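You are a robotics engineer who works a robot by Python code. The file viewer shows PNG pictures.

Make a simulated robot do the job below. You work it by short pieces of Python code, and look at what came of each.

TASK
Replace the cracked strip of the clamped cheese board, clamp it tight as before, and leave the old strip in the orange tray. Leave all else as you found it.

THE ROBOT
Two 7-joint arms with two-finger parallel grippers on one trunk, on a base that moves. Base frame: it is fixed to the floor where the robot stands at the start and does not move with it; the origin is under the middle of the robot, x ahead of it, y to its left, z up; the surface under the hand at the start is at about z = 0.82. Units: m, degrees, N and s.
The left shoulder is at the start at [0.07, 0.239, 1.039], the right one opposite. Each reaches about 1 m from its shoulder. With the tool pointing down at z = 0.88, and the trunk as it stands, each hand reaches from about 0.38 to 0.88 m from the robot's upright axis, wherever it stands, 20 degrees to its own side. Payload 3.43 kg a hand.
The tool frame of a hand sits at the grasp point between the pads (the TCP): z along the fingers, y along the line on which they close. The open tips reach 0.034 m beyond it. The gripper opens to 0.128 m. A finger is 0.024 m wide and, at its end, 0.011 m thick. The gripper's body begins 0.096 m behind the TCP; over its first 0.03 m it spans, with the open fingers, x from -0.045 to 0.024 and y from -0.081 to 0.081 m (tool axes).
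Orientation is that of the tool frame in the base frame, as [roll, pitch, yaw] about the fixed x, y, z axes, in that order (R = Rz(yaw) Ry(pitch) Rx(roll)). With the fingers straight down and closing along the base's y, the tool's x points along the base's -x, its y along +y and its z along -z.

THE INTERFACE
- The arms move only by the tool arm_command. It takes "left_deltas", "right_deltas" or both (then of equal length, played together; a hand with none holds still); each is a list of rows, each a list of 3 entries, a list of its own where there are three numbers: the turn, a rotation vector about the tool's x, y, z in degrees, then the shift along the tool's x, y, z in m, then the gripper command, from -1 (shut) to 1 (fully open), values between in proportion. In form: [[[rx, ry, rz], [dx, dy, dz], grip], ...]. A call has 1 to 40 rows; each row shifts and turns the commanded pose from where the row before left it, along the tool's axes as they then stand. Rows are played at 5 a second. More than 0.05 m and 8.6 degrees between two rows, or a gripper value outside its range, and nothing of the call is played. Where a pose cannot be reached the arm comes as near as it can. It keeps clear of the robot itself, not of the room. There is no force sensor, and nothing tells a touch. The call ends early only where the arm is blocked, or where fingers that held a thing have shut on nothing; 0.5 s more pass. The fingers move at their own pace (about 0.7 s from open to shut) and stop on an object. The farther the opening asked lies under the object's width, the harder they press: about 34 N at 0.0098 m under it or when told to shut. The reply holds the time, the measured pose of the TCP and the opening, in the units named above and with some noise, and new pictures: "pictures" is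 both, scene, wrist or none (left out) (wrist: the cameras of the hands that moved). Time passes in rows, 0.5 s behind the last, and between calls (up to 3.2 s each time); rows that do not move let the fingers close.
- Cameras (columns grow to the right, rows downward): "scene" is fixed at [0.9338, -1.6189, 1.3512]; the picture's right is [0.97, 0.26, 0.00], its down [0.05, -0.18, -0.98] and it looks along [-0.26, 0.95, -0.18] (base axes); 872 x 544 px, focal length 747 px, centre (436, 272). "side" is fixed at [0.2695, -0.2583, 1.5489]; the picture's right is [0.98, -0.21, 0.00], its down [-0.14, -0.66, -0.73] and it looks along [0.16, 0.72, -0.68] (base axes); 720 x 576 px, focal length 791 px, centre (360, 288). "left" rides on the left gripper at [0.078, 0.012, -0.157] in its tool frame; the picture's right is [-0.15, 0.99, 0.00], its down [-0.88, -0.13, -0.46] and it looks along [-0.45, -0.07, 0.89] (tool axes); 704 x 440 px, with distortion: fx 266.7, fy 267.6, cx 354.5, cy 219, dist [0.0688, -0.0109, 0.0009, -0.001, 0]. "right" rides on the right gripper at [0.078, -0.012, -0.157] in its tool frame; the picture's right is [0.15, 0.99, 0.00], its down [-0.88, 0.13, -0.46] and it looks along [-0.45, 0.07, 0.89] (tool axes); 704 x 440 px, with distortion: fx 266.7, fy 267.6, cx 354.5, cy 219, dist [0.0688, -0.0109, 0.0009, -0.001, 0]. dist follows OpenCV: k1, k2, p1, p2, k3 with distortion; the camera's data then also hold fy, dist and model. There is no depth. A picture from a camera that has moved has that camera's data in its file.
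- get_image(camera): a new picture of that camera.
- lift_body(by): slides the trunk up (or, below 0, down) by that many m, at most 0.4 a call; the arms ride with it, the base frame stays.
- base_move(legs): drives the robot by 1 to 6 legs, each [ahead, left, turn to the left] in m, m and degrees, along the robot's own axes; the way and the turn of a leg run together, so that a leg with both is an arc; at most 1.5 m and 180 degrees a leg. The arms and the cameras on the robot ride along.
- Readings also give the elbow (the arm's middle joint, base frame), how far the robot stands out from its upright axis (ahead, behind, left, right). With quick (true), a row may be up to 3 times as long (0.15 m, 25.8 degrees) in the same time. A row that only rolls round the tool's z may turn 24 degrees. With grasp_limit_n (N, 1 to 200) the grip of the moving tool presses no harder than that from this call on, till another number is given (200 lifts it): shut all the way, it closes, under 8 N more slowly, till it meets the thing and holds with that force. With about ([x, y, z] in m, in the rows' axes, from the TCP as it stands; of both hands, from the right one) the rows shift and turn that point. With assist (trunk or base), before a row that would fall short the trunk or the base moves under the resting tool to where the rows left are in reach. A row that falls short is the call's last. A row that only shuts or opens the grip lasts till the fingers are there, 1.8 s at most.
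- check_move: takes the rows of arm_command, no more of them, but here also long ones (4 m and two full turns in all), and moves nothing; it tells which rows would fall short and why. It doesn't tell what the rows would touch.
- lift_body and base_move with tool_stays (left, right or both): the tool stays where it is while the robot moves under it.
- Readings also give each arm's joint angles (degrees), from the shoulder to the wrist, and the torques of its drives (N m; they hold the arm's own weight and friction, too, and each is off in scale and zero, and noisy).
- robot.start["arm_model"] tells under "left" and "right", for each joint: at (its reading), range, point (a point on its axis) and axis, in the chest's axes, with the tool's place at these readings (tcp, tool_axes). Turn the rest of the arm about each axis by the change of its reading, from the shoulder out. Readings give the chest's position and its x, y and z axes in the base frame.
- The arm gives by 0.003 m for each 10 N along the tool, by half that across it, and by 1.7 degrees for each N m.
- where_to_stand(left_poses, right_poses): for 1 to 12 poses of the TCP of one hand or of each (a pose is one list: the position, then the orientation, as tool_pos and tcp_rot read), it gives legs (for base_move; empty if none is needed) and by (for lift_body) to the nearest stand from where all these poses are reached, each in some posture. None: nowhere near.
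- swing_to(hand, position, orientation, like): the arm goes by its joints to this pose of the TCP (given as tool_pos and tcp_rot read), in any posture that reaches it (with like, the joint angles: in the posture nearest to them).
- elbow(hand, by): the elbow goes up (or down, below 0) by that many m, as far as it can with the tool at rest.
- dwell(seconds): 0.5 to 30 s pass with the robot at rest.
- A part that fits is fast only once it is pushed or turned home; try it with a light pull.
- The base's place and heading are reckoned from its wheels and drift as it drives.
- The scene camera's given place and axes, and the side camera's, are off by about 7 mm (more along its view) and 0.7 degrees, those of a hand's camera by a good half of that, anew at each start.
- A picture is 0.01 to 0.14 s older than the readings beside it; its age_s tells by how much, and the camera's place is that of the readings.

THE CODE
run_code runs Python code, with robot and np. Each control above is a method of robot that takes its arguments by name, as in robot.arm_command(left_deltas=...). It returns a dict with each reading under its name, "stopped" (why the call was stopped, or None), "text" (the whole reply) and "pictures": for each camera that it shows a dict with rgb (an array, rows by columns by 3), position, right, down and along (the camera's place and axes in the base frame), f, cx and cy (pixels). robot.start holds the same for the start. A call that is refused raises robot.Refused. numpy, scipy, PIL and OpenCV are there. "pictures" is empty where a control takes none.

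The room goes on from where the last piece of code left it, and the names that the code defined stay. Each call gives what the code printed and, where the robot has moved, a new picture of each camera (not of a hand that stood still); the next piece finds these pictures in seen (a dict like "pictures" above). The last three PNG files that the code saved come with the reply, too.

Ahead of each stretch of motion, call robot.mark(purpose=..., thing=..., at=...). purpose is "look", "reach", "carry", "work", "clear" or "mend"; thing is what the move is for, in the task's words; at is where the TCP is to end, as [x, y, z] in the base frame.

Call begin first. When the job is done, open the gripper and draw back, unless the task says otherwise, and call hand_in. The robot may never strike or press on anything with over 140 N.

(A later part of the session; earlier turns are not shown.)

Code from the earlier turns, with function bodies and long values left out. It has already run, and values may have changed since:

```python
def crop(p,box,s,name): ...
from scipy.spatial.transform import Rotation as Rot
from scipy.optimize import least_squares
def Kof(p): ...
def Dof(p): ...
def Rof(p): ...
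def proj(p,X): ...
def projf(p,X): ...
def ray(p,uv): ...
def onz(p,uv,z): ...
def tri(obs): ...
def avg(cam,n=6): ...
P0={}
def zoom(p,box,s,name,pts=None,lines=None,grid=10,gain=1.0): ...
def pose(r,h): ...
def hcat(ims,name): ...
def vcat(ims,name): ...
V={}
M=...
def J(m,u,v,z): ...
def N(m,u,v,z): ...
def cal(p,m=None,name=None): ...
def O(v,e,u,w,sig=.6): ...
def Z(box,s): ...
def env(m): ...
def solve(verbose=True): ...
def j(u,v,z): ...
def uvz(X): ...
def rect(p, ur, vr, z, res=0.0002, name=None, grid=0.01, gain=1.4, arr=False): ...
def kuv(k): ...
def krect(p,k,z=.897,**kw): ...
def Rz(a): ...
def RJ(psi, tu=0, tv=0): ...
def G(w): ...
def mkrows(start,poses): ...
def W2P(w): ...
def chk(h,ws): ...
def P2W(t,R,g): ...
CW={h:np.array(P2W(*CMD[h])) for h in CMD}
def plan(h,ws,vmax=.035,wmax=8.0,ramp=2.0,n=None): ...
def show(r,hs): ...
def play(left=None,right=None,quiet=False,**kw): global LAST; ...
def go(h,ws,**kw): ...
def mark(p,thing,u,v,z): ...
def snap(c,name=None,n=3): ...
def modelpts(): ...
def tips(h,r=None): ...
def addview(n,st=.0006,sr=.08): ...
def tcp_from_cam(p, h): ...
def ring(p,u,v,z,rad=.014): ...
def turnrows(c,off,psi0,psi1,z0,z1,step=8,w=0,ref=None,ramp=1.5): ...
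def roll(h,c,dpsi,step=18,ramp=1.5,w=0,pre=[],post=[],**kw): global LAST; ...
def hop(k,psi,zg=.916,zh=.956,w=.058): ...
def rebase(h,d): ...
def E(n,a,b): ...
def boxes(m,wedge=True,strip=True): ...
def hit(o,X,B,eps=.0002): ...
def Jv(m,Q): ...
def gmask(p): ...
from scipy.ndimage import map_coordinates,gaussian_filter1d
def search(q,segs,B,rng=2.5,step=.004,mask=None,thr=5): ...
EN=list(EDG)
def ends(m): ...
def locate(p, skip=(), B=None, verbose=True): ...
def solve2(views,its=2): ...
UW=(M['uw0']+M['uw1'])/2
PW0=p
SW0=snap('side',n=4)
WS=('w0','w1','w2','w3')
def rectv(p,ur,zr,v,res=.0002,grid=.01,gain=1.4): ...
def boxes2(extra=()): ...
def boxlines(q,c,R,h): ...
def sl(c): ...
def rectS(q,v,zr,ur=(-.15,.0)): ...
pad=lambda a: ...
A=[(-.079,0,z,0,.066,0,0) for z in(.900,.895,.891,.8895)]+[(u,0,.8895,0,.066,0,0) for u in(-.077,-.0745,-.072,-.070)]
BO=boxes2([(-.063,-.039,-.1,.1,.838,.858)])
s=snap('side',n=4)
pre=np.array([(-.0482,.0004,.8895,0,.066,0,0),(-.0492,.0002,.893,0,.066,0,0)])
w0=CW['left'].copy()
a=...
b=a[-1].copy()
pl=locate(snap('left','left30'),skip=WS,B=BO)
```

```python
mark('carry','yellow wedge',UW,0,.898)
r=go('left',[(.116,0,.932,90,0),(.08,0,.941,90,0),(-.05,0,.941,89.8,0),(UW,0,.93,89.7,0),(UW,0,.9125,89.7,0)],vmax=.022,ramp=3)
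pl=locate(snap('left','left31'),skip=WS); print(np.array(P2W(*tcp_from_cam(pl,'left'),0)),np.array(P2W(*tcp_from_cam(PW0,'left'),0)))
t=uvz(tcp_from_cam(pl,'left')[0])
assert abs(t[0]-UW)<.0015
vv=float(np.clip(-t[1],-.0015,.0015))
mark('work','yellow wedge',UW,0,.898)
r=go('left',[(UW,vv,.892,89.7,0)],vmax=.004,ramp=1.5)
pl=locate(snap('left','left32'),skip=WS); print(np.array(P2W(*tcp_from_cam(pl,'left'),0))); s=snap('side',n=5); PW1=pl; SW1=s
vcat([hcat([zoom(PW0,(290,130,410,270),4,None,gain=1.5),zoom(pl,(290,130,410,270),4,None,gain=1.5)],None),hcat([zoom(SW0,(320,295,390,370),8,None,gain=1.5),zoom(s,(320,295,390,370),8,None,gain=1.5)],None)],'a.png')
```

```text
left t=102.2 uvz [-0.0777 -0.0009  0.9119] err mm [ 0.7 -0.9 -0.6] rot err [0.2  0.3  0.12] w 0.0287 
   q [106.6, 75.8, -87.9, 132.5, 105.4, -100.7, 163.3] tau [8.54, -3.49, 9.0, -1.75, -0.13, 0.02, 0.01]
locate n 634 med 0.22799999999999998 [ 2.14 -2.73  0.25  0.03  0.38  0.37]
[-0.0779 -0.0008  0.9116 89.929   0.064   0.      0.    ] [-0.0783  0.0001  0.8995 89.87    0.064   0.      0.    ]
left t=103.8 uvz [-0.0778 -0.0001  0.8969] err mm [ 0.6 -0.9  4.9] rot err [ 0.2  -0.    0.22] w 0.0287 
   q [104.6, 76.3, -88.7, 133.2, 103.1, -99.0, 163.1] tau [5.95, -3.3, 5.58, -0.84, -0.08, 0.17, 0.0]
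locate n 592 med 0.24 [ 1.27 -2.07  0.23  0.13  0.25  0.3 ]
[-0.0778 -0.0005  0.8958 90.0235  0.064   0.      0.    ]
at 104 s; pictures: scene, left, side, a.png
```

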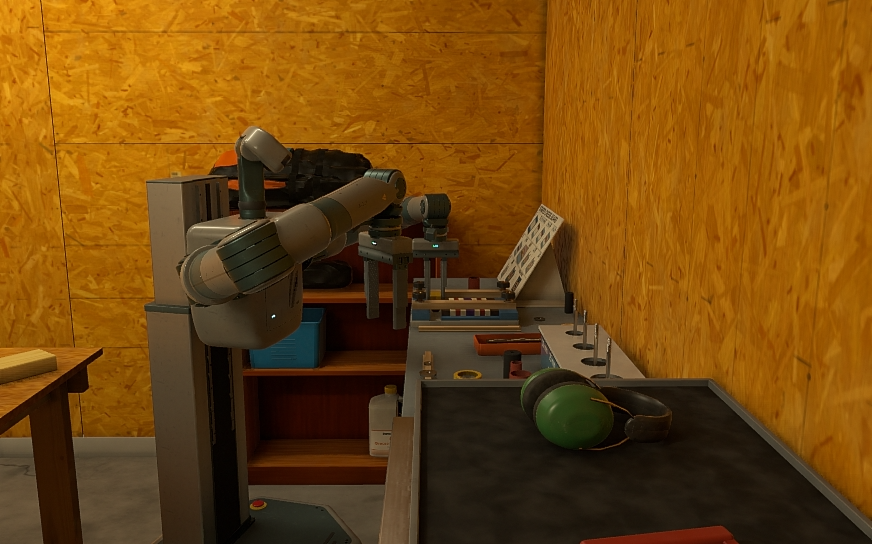

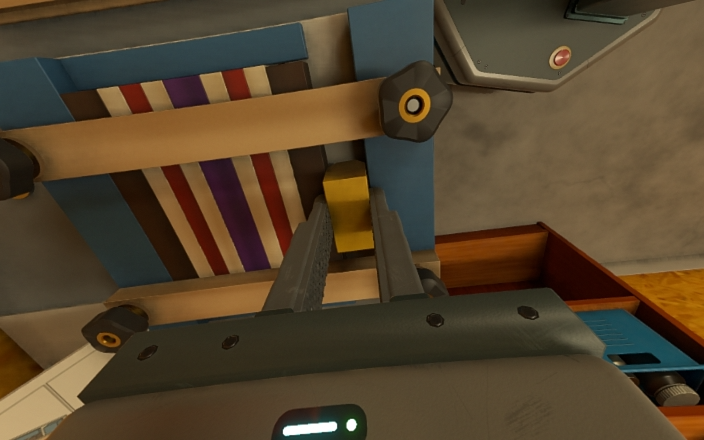

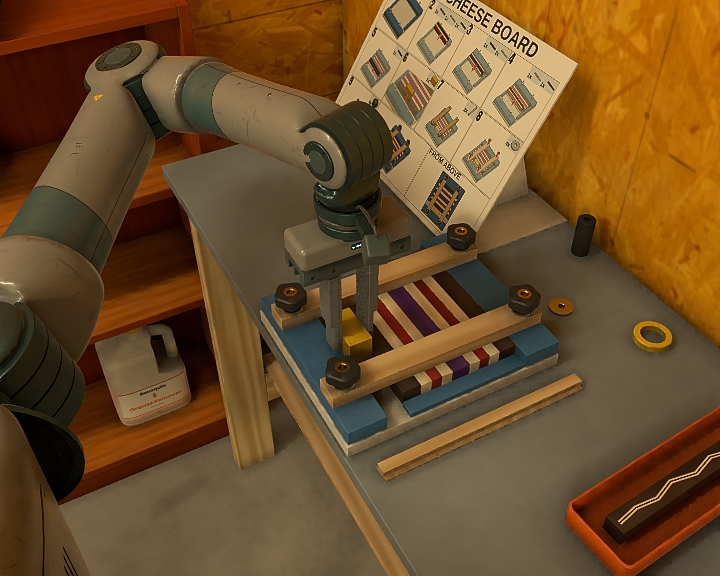

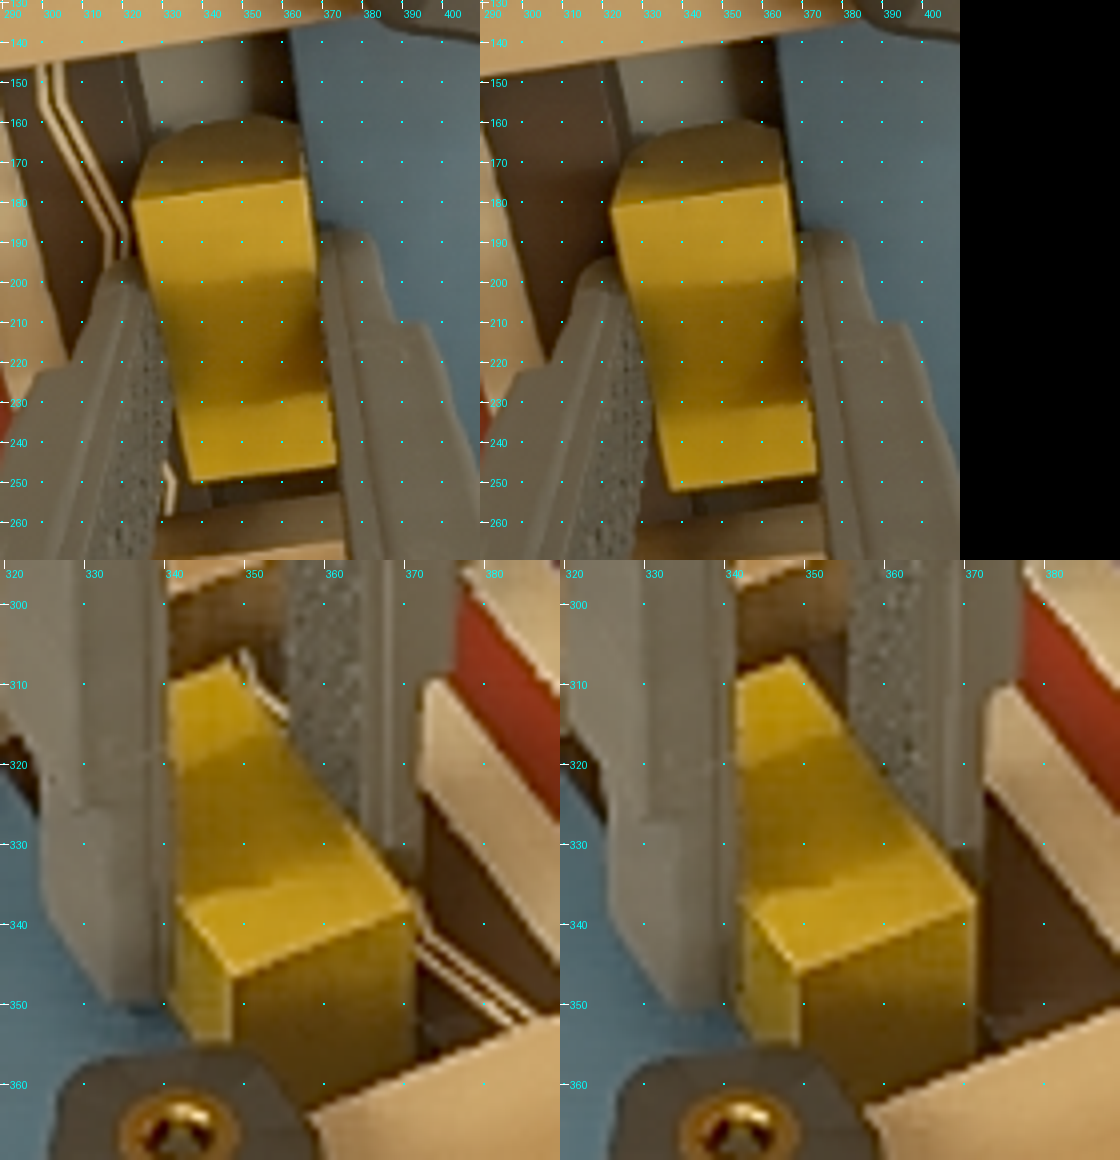

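```python
CS=tuple(n for n in EN if n[:2] in('ct','cb'))
def wloc(name):
    pl=locate(snap('left',name),skip=WS+CS,verbose=False); print('  vision',np.array(P2W(*tcp_from_cam(pl,'left'),0))[:4]); return pl,snap('side',n=6)
print('ref',[np.array(P2W(*tcp_from_cam(locate(cal(V[n]),skip=WS+CS,verbose=False),'left'),0))[:4] for n in('left11','left32')])
r=go('left',[(UW-.0003,vv,.886,89.7,0)],vmax=.003,ramp=1); PW2,SW2=wloc('left33')
r=go('left',[(UW-.0003,vv,.8985,89.7,0)],vmax=.004,ramp=1.5); PW3,SW3=wloc('left34')
hcat([zoom(q,(340,325,378,360),8,None,gain=1.5,grid=5) for q in(SW0,SW1,SW2,SW3)],'a.png')
def sidewedge(q):
    En=ends(M); out=[]
    for n in('w2','w3','w1'):
        a,b=En[EN.index(n)]
        if n=='w3': a=(a+b)/2+[.003,0,0]
        if n=='w1': b=a+[0,.016,0]
        D=search(q,[(0,(a,b))],boxes(M),2.5,step=.001); out.append(np.median(D[:,6]))
    return np.round(out,2)
for q in(cal(P0['side']),SW0,SW1,SW2,SW3): print(sidewedge(q))
```

```text
ref [array([-0.0783, -0.0001,  0.8994, 89.8871]), array([-0.078 , -0.0001,  0.8957, 89.9614])]
left t=104.8 uvz [-0.078  -0.0002  0.8956] err mm [ 0.7 -1.   9.6] rot err [ 0.3  -0.3   0.22] w 0.0288 
   q [104.4, 76.3, -88.6, 133.3, 102.7, -98.9, 163.3] tau [3.46, -4.01, 0.95, 1.21, 0.48, 1.14, 0.03]
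  vision [-0.0782 -0.0003  0.8953 90.0215]
left t=106.2 uvz [-0.077   0.0009  0.8984] err mm [ 1.7  0.1 -0.1] rot err [0.2  0.2  0.12] w 0.0288 
   q [104.6, 76.2, -88.2, 133.1, 103.6, -99.3, 163.2] tau [9.36, -3.54, 9.79, -1.68, 0.11, -0.17, 0.06]
  vision [-0.078  -0.0007  0.8976 89.8843]
[ 0.19 -0.17  0.22]
[-0.13 -0.42  0.04]
[-0.31 -0.64  0.78]
[-0.13 -0.49  0.71]
[-1.51 -1.72  1.51]
at 106 s; pictures: scene, side, a.png
```

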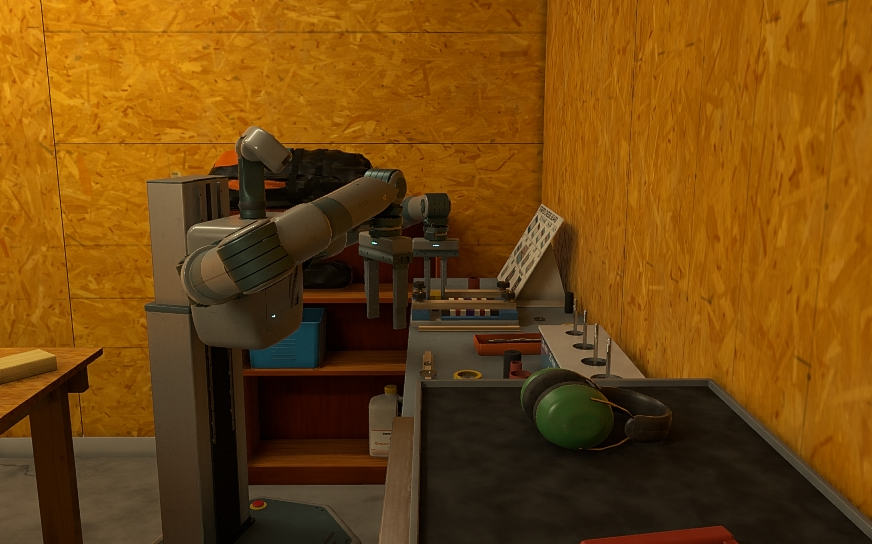

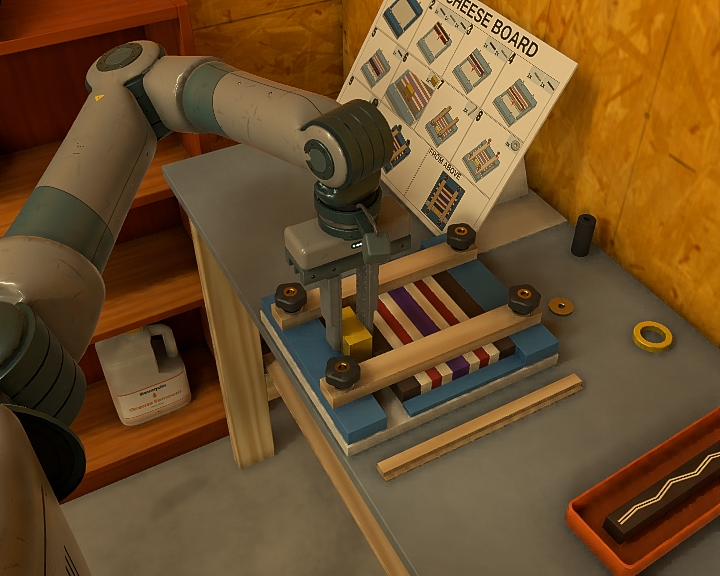

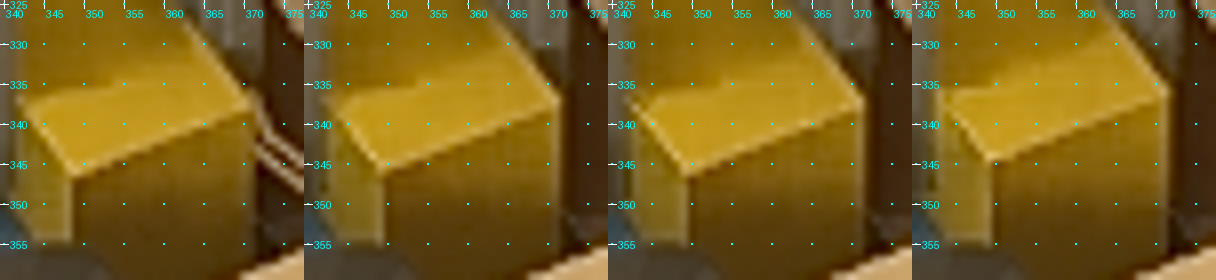

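```python
MOV=WS+CS+tuple('s%d'%i for i in range(9))+('se+','se-')
def fitgroup(pics,names,dof,B=None,sub=None):
    En=ends(M); x=np.zeros(6); B=boxes(M) if B is None else B
    segs0=np.array([En[EN.index(n)] for n in names]); c=segs0.reshape(-1,3).mean(0)
    def tr(Q,x): return (Q-c)@Rot.from_rotvec(x[3:],degrees=True).as_matrix().T+c+x[:3]*1e-3
    DD=[]
    for q in pics:
        sg=list(enumerate(segs0)); D=search(q,sg,B,3.0,step=.0015)
        if sub: D=sub(q,D)
        DD.append(D)
    def f(y):
        x=np.zeros(6); x[dof]=y; out=[]
        for q,D in zip(pics,DD):
            ei=D[:,0].astype(int); X=Jv(M,tr(segs0[ei,0]+D[:,1:2]*(segs0[ei,1]-segs0[ei,0]),x)); out.append(((projf(q,X)-D[:,2:4])*D[:,4:6]).sum(1)/.3)
        return np.concatenate(out)
    sol=least_squares(f,np.zeros(len(dof)),loss='soft_l1'); sol=least_squares(f,sol.x,loss='cauchy'); return sol.x.round(2),np.median(abs(sol.fun)).round(2)
def subw(q,D):
    if q['cam']!='side': return D
    return D[(D[:,0]==2)|((D[:,0]==3)&(D[:,1]>.68))|((D[:,0]==1)&(D[:,1]<.25))|((D[:,0]==0)&(D[:,1]<.2))]
for n,sd in(('left11',SW0),('left32',SW1),('left33',SW2),('left34',SW3)):
    q=locate(cal(V[n]),skip=MOV,verbose=False); print(n,uvz(tcp_from_cam(q,'left')[0]),'wedge',fitgroup([q,sd],WS,[0,1,2,5],sub=subw),fitgroup([q,sd],WS,[0,1,2,3,4,5],sub=subw))
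    for sg in '+-': print('   caul',sg,fitgroup([q,sd],[x for x in CS if x[2]==sg],[1,2,5]))
for n in('left7','left10','left3'):
    q=locate(cal(V[n]),skip=MOV,verbose=False); print(n,'wedge',fitgroup([q,cal(P0['side'])],WS,[0,1,2,5],sub=subw))
sc=snap('scene',n=8)
hcat([zoom(P0['side'],(255,270,400,460),4.5,None,gain=1.5),zoom(SW2,(255,270,400,460),4.5,None,gain=1.5)],'a.png')
# the card, step 6
s21=V['left1']
vcat([zoom(P0['side'],(375,55,450,135),12,None,grid=0)],'b.png')
zoom(V['left24'],(0,100,230,410),4,'c.png',grid=0,gain=1.3)
```

```text
left11 [-0.078 -0.     0.9  ] wedge (array([ 0.08,  0.61, -0.15, -0.25]), np.float64(0.44)) (array([ 0.43,  0.71, -0.33,  0.43, -1.29, -0.96]), np.float64(0.2))
   caul + (array([-0.86,  1.26, -0.05]), np.float64(0.42))
   caul - (array([-0.15, -0.06, -0.03]), np.float64(0.37))
left32 [-0.0771  0.      0.8972] wedge (array([ 0.97,  0.72, -0.04, -0.21]), np.float64(0.42)) (array([ 1.  ,  0.79, -0.18,  0.33, -0.99, -0.29]), np.float64(0.29))
   caul + (array([-0.02,  1.35, -0.03]), np.float64(0.45))
   caul - (array([ 0.45, -0.02, -0.17]), np.float64(0.38))
left33 [-0.0773 -0.0002  0.8968] wedge (array([ 0.9 ,  0.61, -0.07, -0.29]), np.float64(0.5)) (array([ 0.98,  0.75, -0.34,  0.5 , -0.81, -0.31]), np.float64(0.2))
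   caul + (array([ 0.06,  1.27, -0.07]), np.float64(0.46))
   caul - (array([ 0.44, -0.01, -0.19]), np.float64(0.41))
left34 [-0.0771 -0.0006  0.8992] wedge (array([ 0.94,  0.29,  2.49, -0.48]), np.float64(0.28)) (array([ 0.97,  0.35,  2.4 ,  0.3 , -0.48, -0.52]), np.float64(0.18))
   caul + (array([-0.23,  1.6 , -0.04]), np.float64(0.41))
   caul - (array([ 0.41,  0.04, -0.19]), np.float64(0.41))
left7 wedge (array([ 0.19, -0.48,  0.3 , -0.05]), np.float64(0.44))
left10 wedge (array([-0.71, -1.25,  1.54,  0.03]), np.float64(0.45))
left3 wedge (array([-0.2 , -0.09, -0.16,  0.06]), np.float64(0.5))
at 106 s; pictures: a.png, b.png, c.png
```

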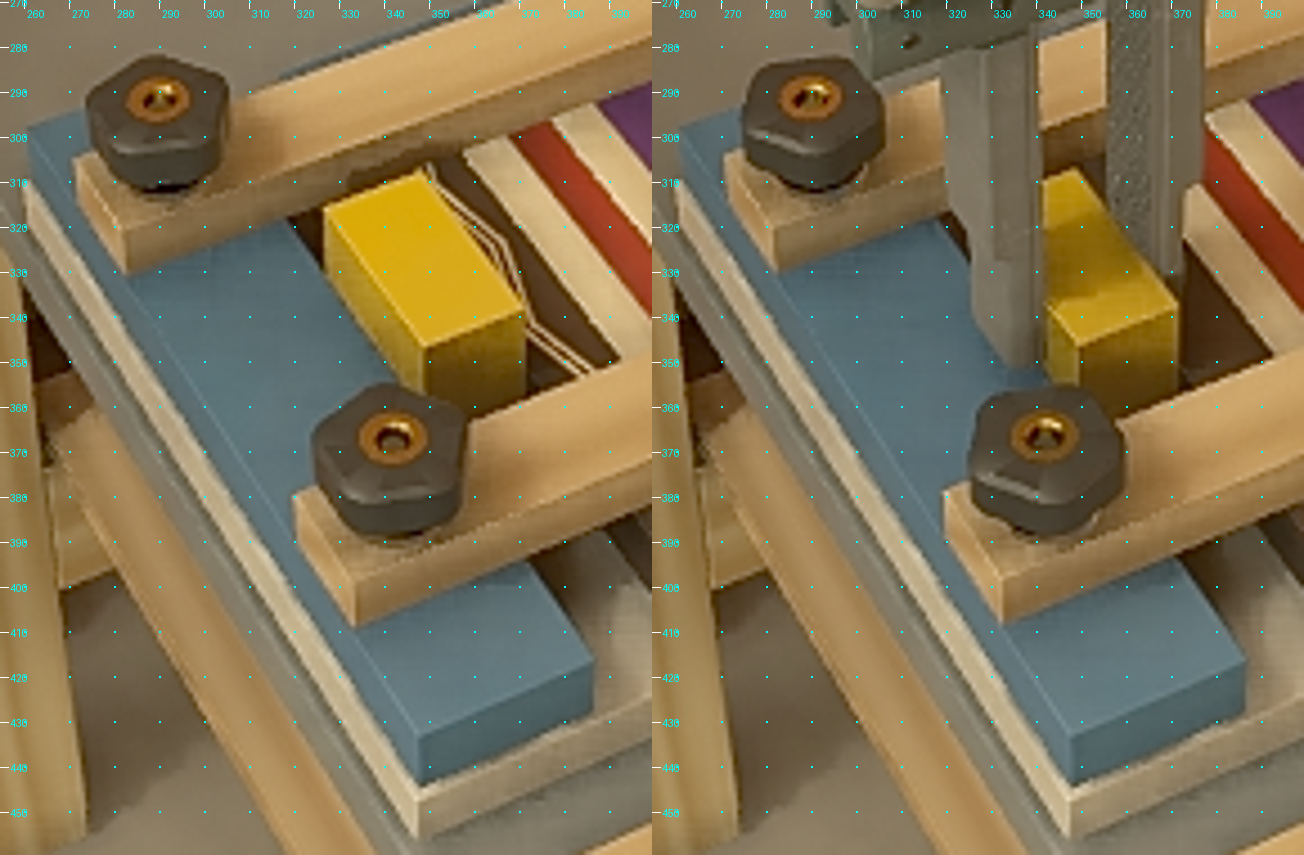

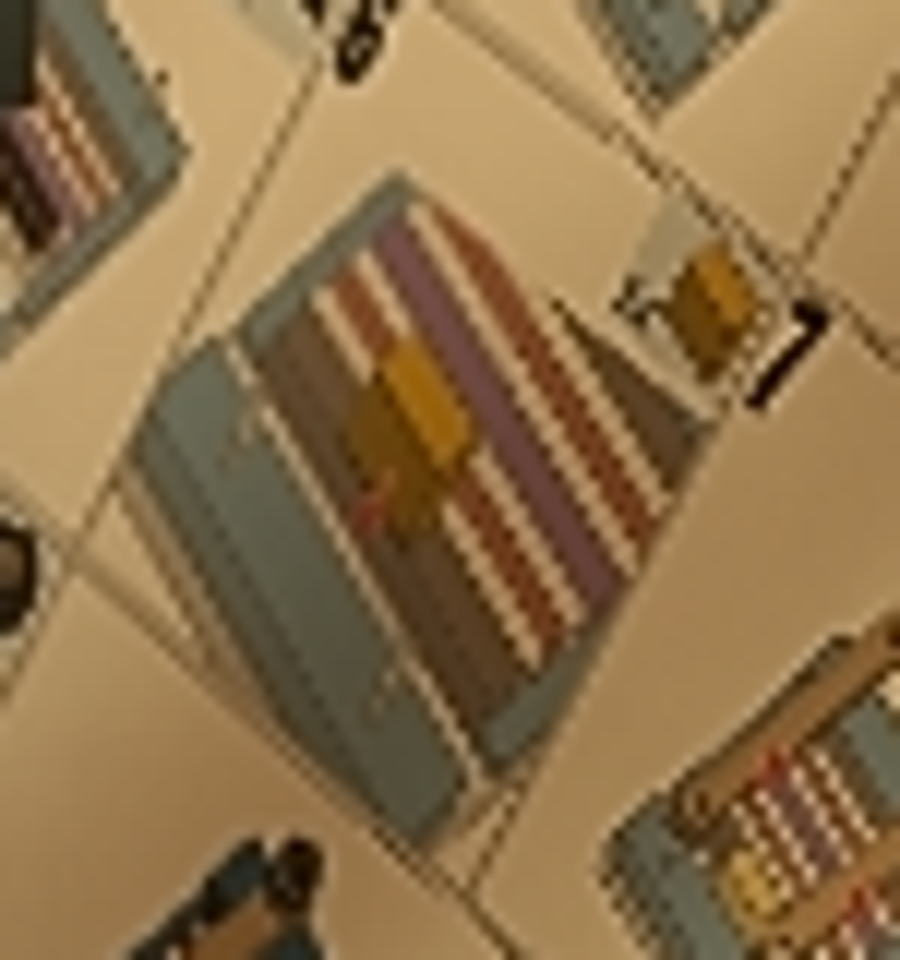

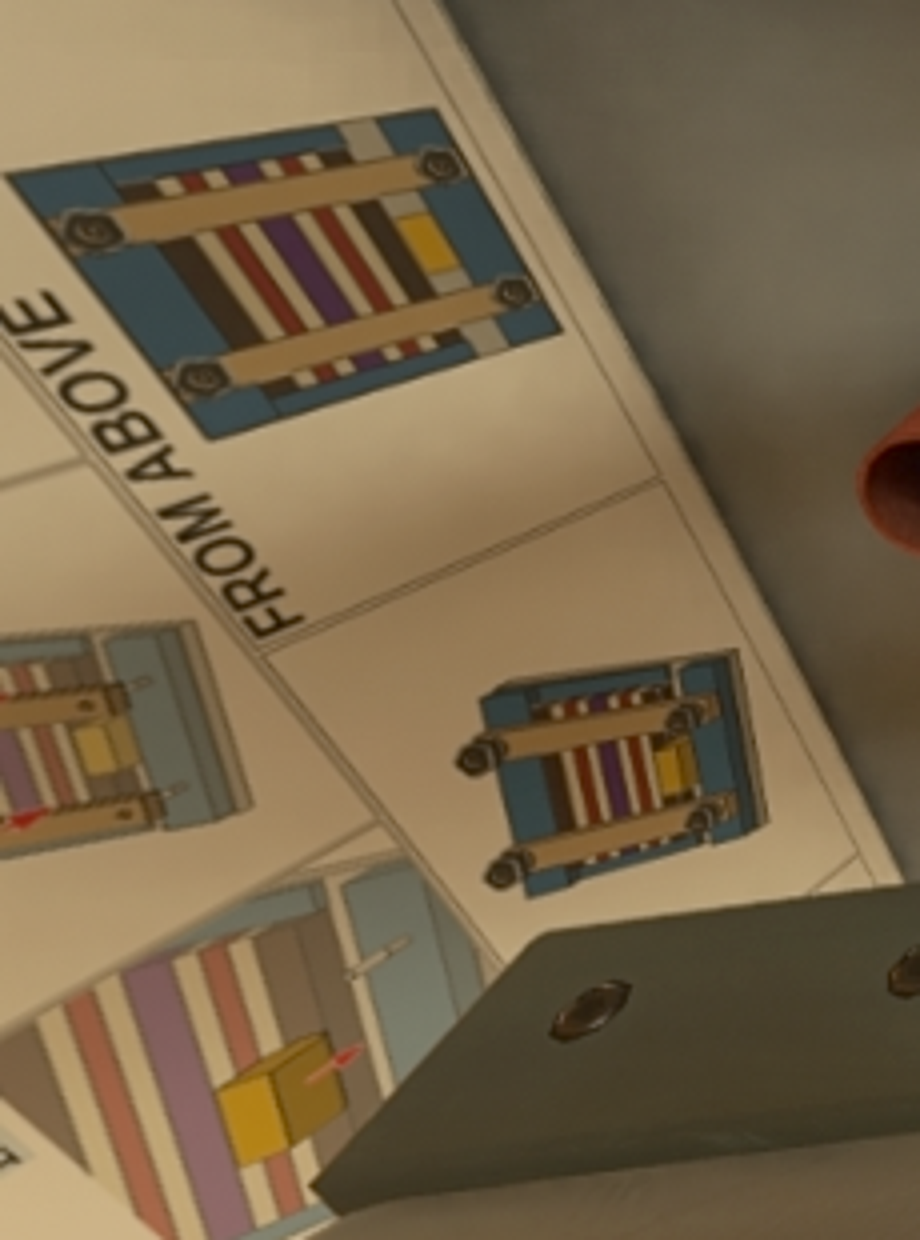

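```python
mark('work','yellow wedge',UW,0,.897)
u2=UW-.0011; v2=vv-.0002
a=plan('left',[(u2+.0003,v2,.922,89.8,0)],vmax=.01,ramp=1.5); w0=CW['left'].copy(); CW['left']=a[-1].copy()
b=plan('left',[(u2,v2,.905,89.8,0),(u2,v2,.883,89.8,0)],vmax=.005,ramp=1.5); CW['left']=w0
r=play(left=np.vstack([a,b]))
def wfit(name):
    q=locate(snap('left',name),skip=MOV,verbose=False); sd=snap('side',n=6)
    print('  tcp',uvz(tcp_from_cam(q,'left')[0]),'wedge',fitgroup([q,sd],WS,[0,1,2,5],sub=subw),sidewedge(sd)); return q,sd
PW4,SW4=wfit('left35')
r=go('left',[(u2,v2,.8966,89.8,0)],vmax=.004,ramp=2); PW5,SW5=wfit('left36')
hcat([zoom(q,(310,150,390,260),4,None,gain=1.5) for q in(PW2,PW3,PW4,PW5)],'a.png')
```

```text
left t=109.2 uvz [-0.0795  0.001   0.8947] err mm [ 0.1  0.4 11.7] rot err [ 0.2  -0.1   0.12] w 0.0293 
   q [103.1, 76.4, -87.5, 133.5, 102.6, -99.0, 163.3] tau [2.64, -2.79, 0.56, 0.92, -0.15, 0.96, -0.07]
  tcp [-0.0785 -0.0007  0.8949] wedge (array([-0.3 ,  0.35, -0.17, -0.18]), np.float64(0.34)) [ 0.01 -0.33 -0.29]
left t=110.7 uvz [-0.08    0.0002  0.8961] err mm [-0.5 -0.4 -0.5] rot err [0.1  0.1  0.12] w 0.0291 
   q [103.3, 76.4, -87.0, 133.5, 103.3, -99.4, 163.4] tau [9.58, -3.53, 9.81, -1.67, 0.18, -0.21, 0.11]
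  tcp [-0.0782 -0.0002  0.897 ] wedge (array([-0.08,  1.1 ,  1.32, -0.3 ]), np.float64(0.59)) [-1.16 -1.39  0.41]
at 111 s; pictures: scene, side, a.png
```

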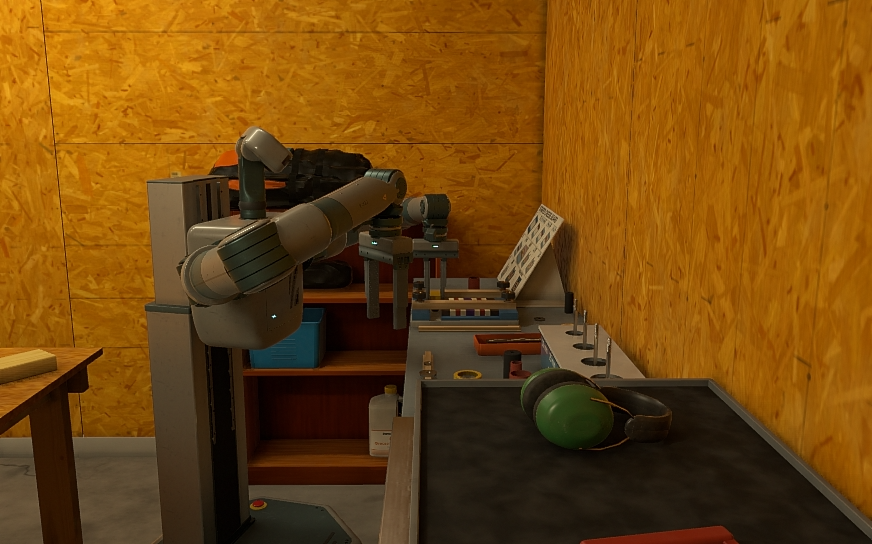

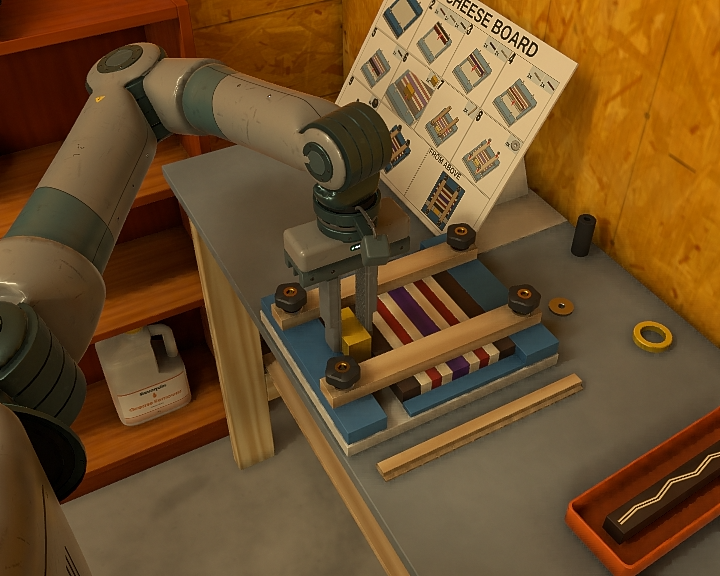

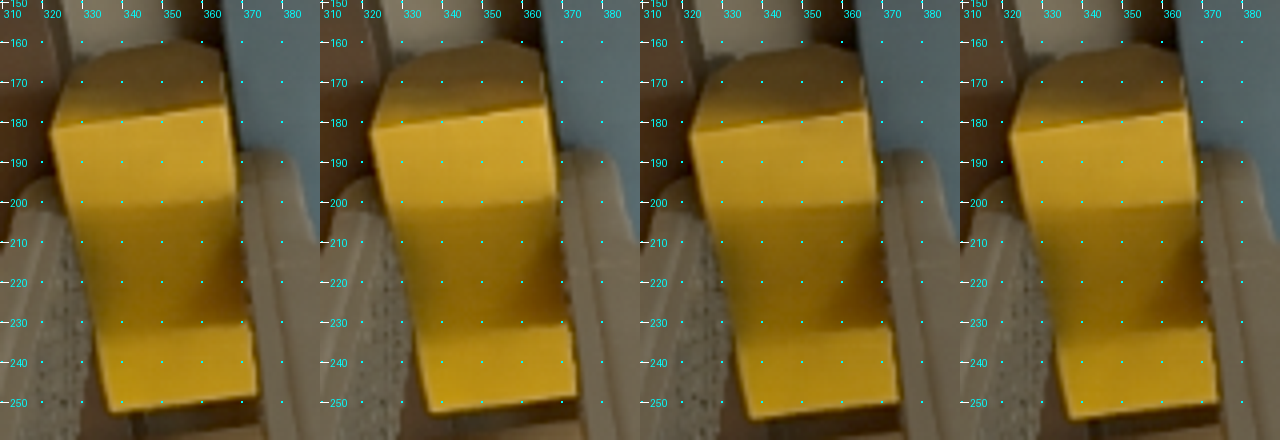

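```python
def edgeoff(q,a,b):
    D=search(q,[(0,(a,b))],boxes(M),2.5,step=.001); return (np.median(D[:,6]) if len(D) else np.nan)
m=M
tests={'w2':((m['uw0'],m['vw0'],m['zw']),(m['uw1'],m['vw0'],m['zw'])),
'w3':((-.076,m['vw1'],m['zw']),(m['uw1'],m['vw1'],m['zw'])),
'w1':((m['uw1'],m['vw0'],m['zw']),(m['uw1'],-.014,m['zw'])),
'wvert':((m['uw0'],m['vw0'],.866),(m['uw0'],m['vw0'],m['zw'])),
'wvert1':((m['uw1'],m['vw0'],.86),(m['uw1'],m['vw0'],.876)),
'nf-':((m['uf0'],-m['vf'],m['zf']),(m['uf1'],-m['vf'],m['zf'])),
'nfb-':((m['uf0'],-m['vf'],m['zb']),(m['uf1'],-m['vf'],m['zb'])),
'rail':((m['ur0'],-m['vf'],m['zb']),(.02,-m['vf'],m['zb'])),
's2':((m['us2'],-.02,m['zf']),(m['us2'],.0,m['zf'])),
's3':((m['us3'],-.02,m['zf']),(m['us3'],.02,m['zf'])),
's4':((m['us4'],-.02,m['zf']),(m['us4'],.04,m['zf'])),
'uf1':((m['uf1'],-.118,m['zf']),(m['uf1'],-.088,m['zf']))}
print(list(tests))
for n,q in(('start',cal(P0['side'])),('gripped',SW0),('p14',SW1),('p30',SW2),('pull',SW3),('p33',SW4),('pull',SW5)): print(n.ljust(8),np.round([edgeoff(q,*t) for t in tests.values()],2))
hcat([zoom(q,(335,300,380,362),12,None,gain=1.4,grid=5) for q in(P0['side'],SW0)],'a.png')
# in-hand place before / after the first pull
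def inhand(p):
    g=p['rgb'].astype(float); y=g[...,0]+g[...,1]-2*g[...,2]; out=[]
    for (x0,x1,y0,y1) in((330,360,168,188),(345,368,240,260)):
        d=abs(gaussian_filter1d(y[y0:y1,x0:x1],.8,axis=0,order=1)); k=d.argmax(0); i=np.arange(len(k)); out.append(y0+np.mean(k+.5*(d[k-1,i]-d[k+1,i])/(d[k-1,i]-2*d[k,i]+d[k+1,i])))
    return np.round(out,2)
for n in(11,12,13,14,30,31,32,33,34,35,36): print(n,inhand(V['left%d'%n]))
```

```text
['w2', 'w3', 'w1', 'wvert', 'wvert1', 'nf-', 'nfb-', 'rail', 's2', 's3', 's4', 'uf1']
start    [ 0.19 -0.16  0.18   nan  0.19  0.6   0.5   0.17  0.22 -0.16  0.28 -0.02]
gripped  [-0.13 -0.42  0.04   nan -0.05  0.59  0.47  0.17  0.29 -0.06  0.34 -0.04]
p14      [-0.31 -0.63  0.79   nan  0.28  0.59  0.52  0.17  0.97  0.48  0.84 -0.05]
p30      [-0.13 -0.5   0.71   nan  0.29  0.59  0.51  0.17  0.95  0.48  0.82 -0.05]
pull     [-1.51 -1.72  1.52   nan  0.27  0.59  0.52  0.17  0.94  0.48  0.82 -0.05]
p33      [ 0.01 -0.33 -0.28   nan -0.5   0.59  0.52  0.17  0.94  0.48  0.82 -0.06]
pull     [-1.16 -1.39  0.41   nan -0.69  0.6   0.54  0.17  0.95  0.47  0.82 -0.05]
11 [176.83 247.91]
12 [176.52 247.85]
13 [175.21 247.46]
14 [176.68 247.85]
30 [177.93 249.87]
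31 [175.87 249.85]
32 [178.17 249.96]
33 [178.48 250.39]
34 [178.65 250.62]
35 [179.67 251.96]
36 [179.57 251.96]
at 111 s; pictures: a.png
```

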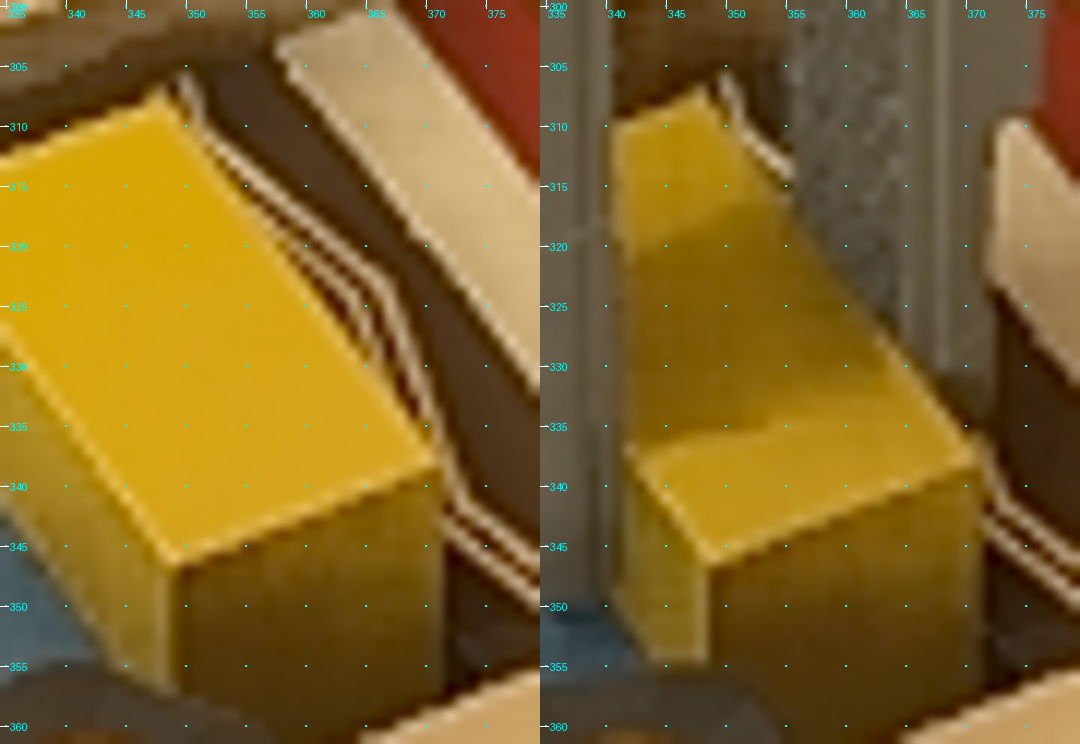

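```python
mark('work','yellow wedge',UW,0,.895)
u3=u2+.0004; v3=v2-.0004
a=plan('left',[(u3,v3,.919,89.9,0)],vmax=.01,ramp=1.5); w0=CW['left'].copy(); CW['left']=a[-1].copy()
b=plan('left',[(u3,v3,.8925,89.9,0)],vmax=.007,ramp=1.5); CW['left']=w0
o=b[-1].copy(); o[4]=.044; o[2]=.8955
r=play(left=np.vstack([a,b,o,o]))
mark('work','yellow wedge',UW,0,.918)
a=plan('left',[(u3+.0003,0,.929,88,.04)],vmax=.014,ramp=1); c=a[-1].copy(); c[4]=0
d=[(u3+.0005,0,z,88,0,0,0) for z in(.924,.919,.915,.911,.9075,.905)]
r=play(left=np.vstack([a,c,d]))
PW6,SW6=wfit('left37'); print(np.round([edgeoff(SW6,*t) for t in tests.values()],2))
hcat([zoom(q,(315,285,395,372),7,None,gain=1.4) for q in(P0['side'],SW6)],'a.png')
```

```text
left t=113.3 uvz [-0.079  -0.0005  0.8945] err mm [ 0.1 -0.7 -1. ] rot err [ 0.2  -0.2  -0.08] w 0.0438 
   q [105.3, 76.3, -89.4, 133.7, 103.0, -98.7, 163.4] tau [9.36, -3.86, 9.94, -1.69, 0.11, -0.2, 0.09]
left t=116.3 uvz [-0.0786 -0.0019  0.9172] err mm [ 0.  -1.9 12.2] rot err [ 0.09 -0.4   0.22] w 0.0001 
   q [106.4, 75.7, -86.9, 132.4, 105.6, -101.0, 161.7] tau [2.3, -4.12, -0.37, 0.71, 0.26, 0.8, 0.03]
  tcp [-0.078  -0.0013  0.9187] wedge (array([ 0.43,  0.04, -0.37, -0.52]), np.float64(0.28)) [0.19 0.48 0.19]
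[ 0.19  0.61  0.19   nan  0.18  0.59  0.51  0.17  0.93  0.48  0.81 -0.05]
at 116 s; pictures: scene, left, side, a.png
```

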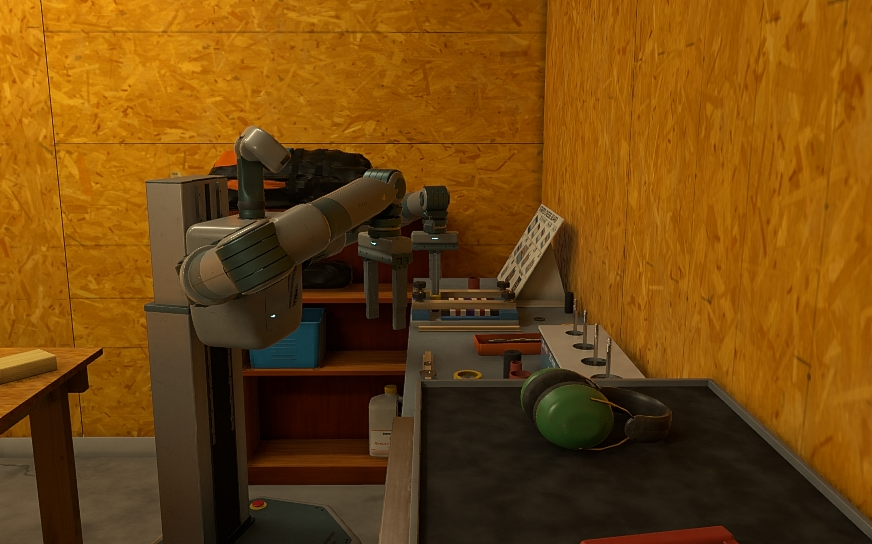

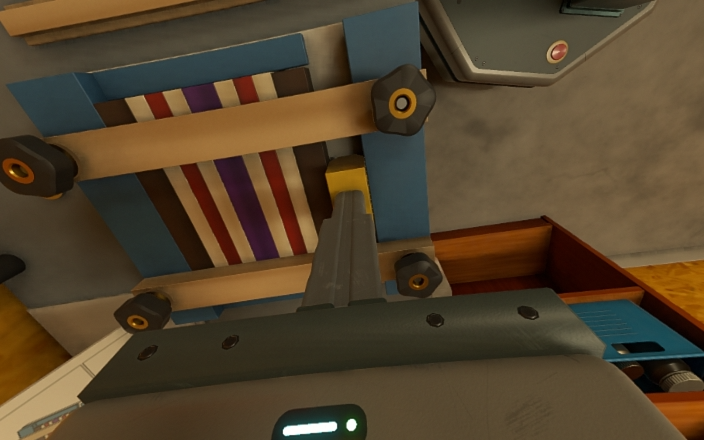

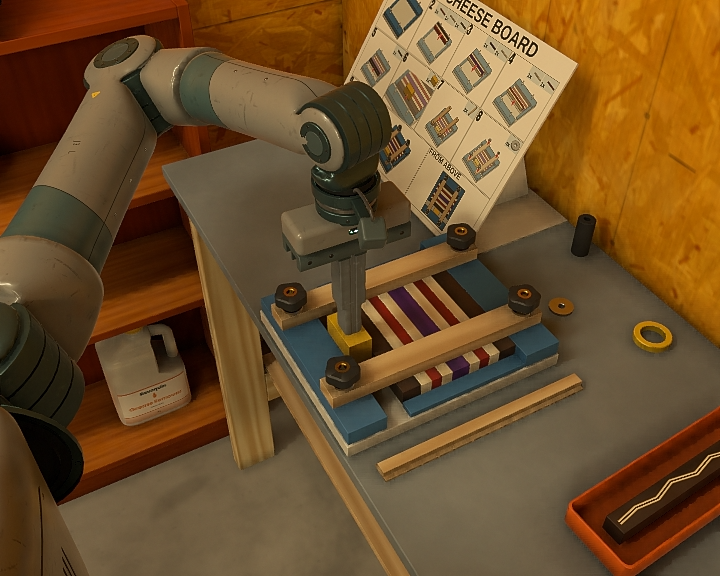

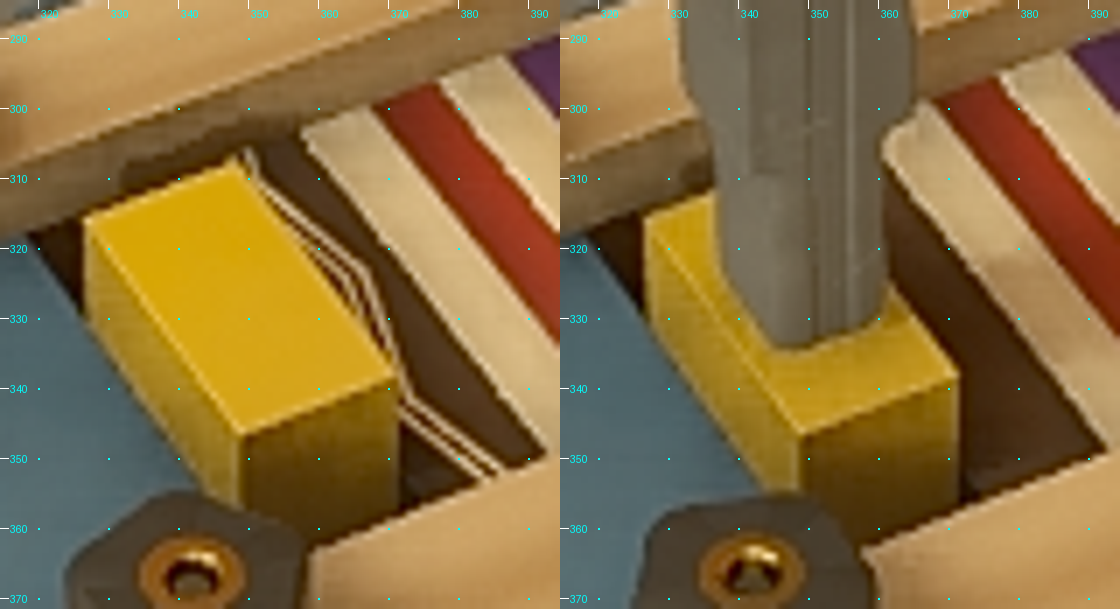

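```python
u,v=kuv('NL'); mark('reach','near left clamp knob',u,v,.9165)
w0=CW['left'].copy(); pre=np.array([[*w0[:2],z,88,0,0,0] for z in(.910,.918,.928)]); CW['left']=pre[-1].copy(); CW['left'][4]=.058
a=plan('left',[(-.085,.010,.951,85,.058),(-.112,.052,.956,77,.058),(u,v,.947,72,.058),(u,v,.9168,72,.058)],vmax=.012,ramp=1.5); CW['left']=w0
b=a[-1].copy(); b[4]=0; print(a[:,:5])
r=play(left=np.vstack([pre,a,b]))
p=snap('left','left38'); s=snap('side',n=6)
a,b=uvz(tcp_from_cam(p,'left')[0]),ring(p,u,v,.9026); print(a,b); print(np.round([edgeoff(s,*t) for t in tests.values()],2)); im1=krect(p,'NL',.902)
assert np.linalg.norm(a[:2]-b[:2])<.0025 and .035<r['left_gripper_width']<.04
cK=CW['left'][:2]+(b[:2]-a[:2])*.7
mark('work','near left clamp knob',u,v,.916)
r=roll('left',cK,-176,ramp=3)
p=snap('left','left39'); s=snap('side',n=5)
print(ring(cal(P0['side']),u,v,.902,.0125),ring(s,u,v,.902,.0125))
hcat([im1,krect(p,'NL',.902),krect(cal(V['left9']),'NL',.902)],'a.png')
```

```text
[[-0.0791  0.0008  0.9316 87.6824  0.058 ]
 [-0.0809  0.0036  0.9413 86.7462  0.058 ]
 [-0.0843  0.0089  0.9504 85.2775  0.058 ]
 [-0.0902  0.018   0.9531 83.3286  0.058 ]
 [-0.0962  0.0274  0.9545 81.7221  0.058 ]
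 [-0.1023  0.0368  0.9554 80.1148  0.058 ]
 [-0.1083  0.0462  0.9559 78.3192  0.058 ]
 [-0.1143  0.0556  0.9555 75.9961  0.058 ]
 [-0.1198  0.0644  0.9515 73.1535  0.058 ]
 [-0.1219  0.0678  0.942  72.      0.058 ]
 [-0.1219  0.0678  0.9308 72.      0.058 ]
 [-0.1219  0.0678  0.9205 72.      0.058 ]
 [-0.1219  0.0678  0.9168 72.      0.058 ]]
left t=120.7 uvz [-0.1218  0.0669  0.9169] err mm [ 0.1 -0.9  0.1] rot err [-0.16  0.16  0.32] w 0.0378 
   q [105.9, 88.2, -82.8, 136.4, 107.6, -105.2, 138.2] tau [6.09, -4.81, 8.89, -2.31, -0.46, 0.64, 0.16]
[-0.1225  0.0677  0.918 ] [-0.1222  0.0689  0.0083]
[ 0.11 -0.24  0.21   nan  0.18  0.6   0.52  0.17  0.93  0.36  0.81 -0.04]
left t=123.8 uvz [-0.1238  0.0686  0.9153] err mm [-2.2 -0.8 -1.5] rot err [ 0.05 -0.22  0.12] w 0.0378 
   q [95.7, 88.4, -72.4, 136.7, 107.1, -105.5, -37.8] tau [6.19, -1.5, 9.97, -3.52, -0.9, 0.04, -0.06]
[-0.1218  0.0682  0.0085] [-0.1219  0.0681  0.0084]
at 124 s; pictures: scene, left, side, a.png
```

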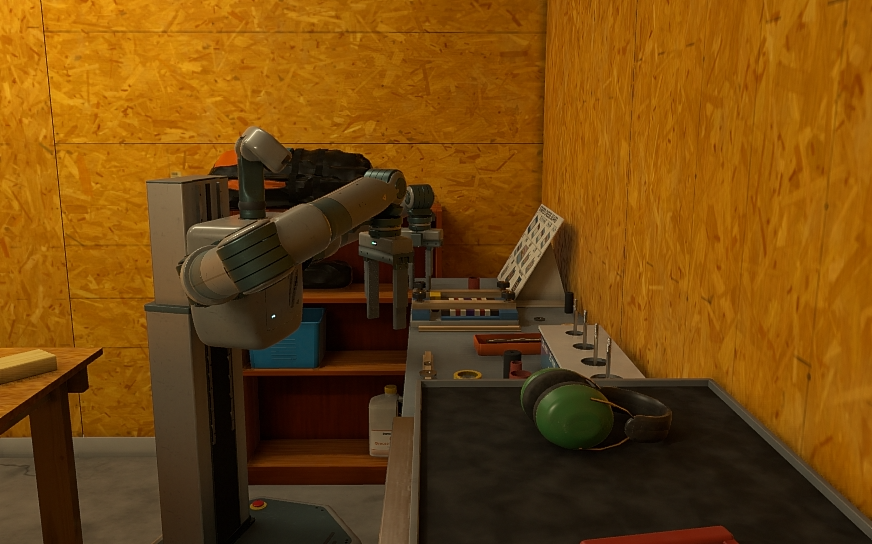

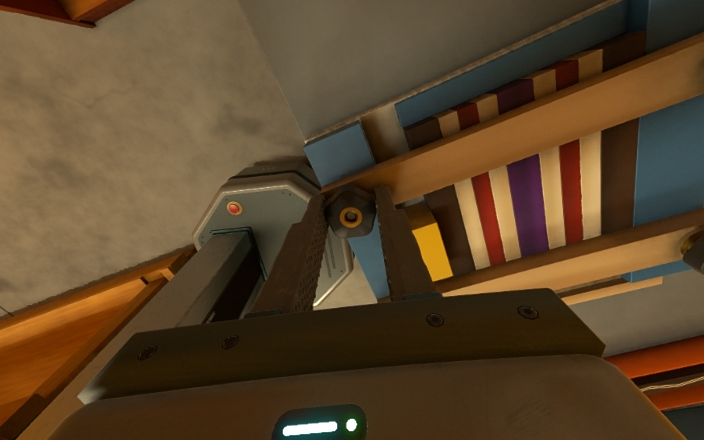

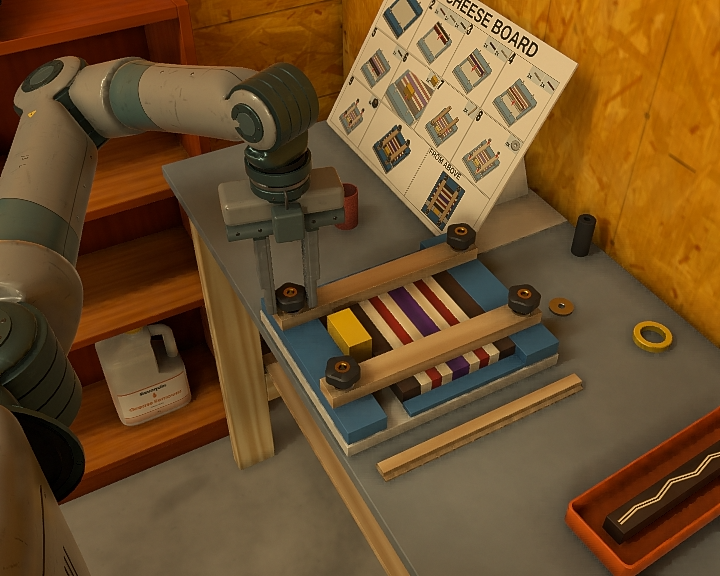

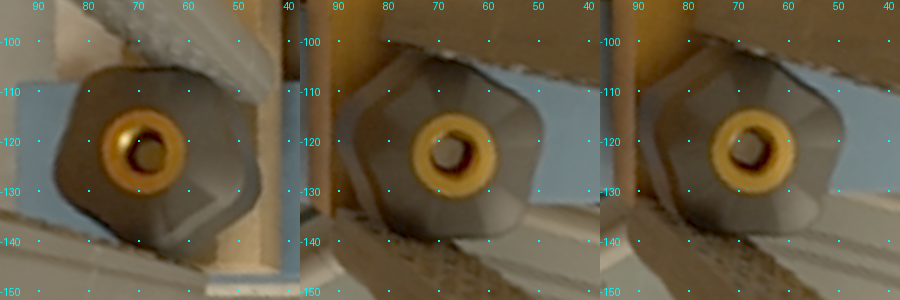

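```python
r=roll('left',cK,-8,step=4,ramp=1)
p=snap('left','left40'); s=snap('side',n=5)
vcat([hcat([krect(cal(V[n]),'NL',.902) for n in('left9','left39','left40')],None),hcat([zoom(V[n],(315,175,390,250),4,None,gain=1.9,grid=0) for n in('left9','left39','left40')],None)],'a.png')
```

```text
left t=124.7 uvz [-0.1238  0.0686  0.9153] err mm [-2.3 -0.8 -1.5] rot err [ 0.02 -0.22  0.52] w 0.0378 
   q [95.3, 88.5, -71.9, 136.8, 107.2, -105.5, -45.5] tau [6.13, -1.69, 9.87, -2.56, -0.54, -0.4, -0.3]
at 125 s; pictures: scene, left, side, a.png
```

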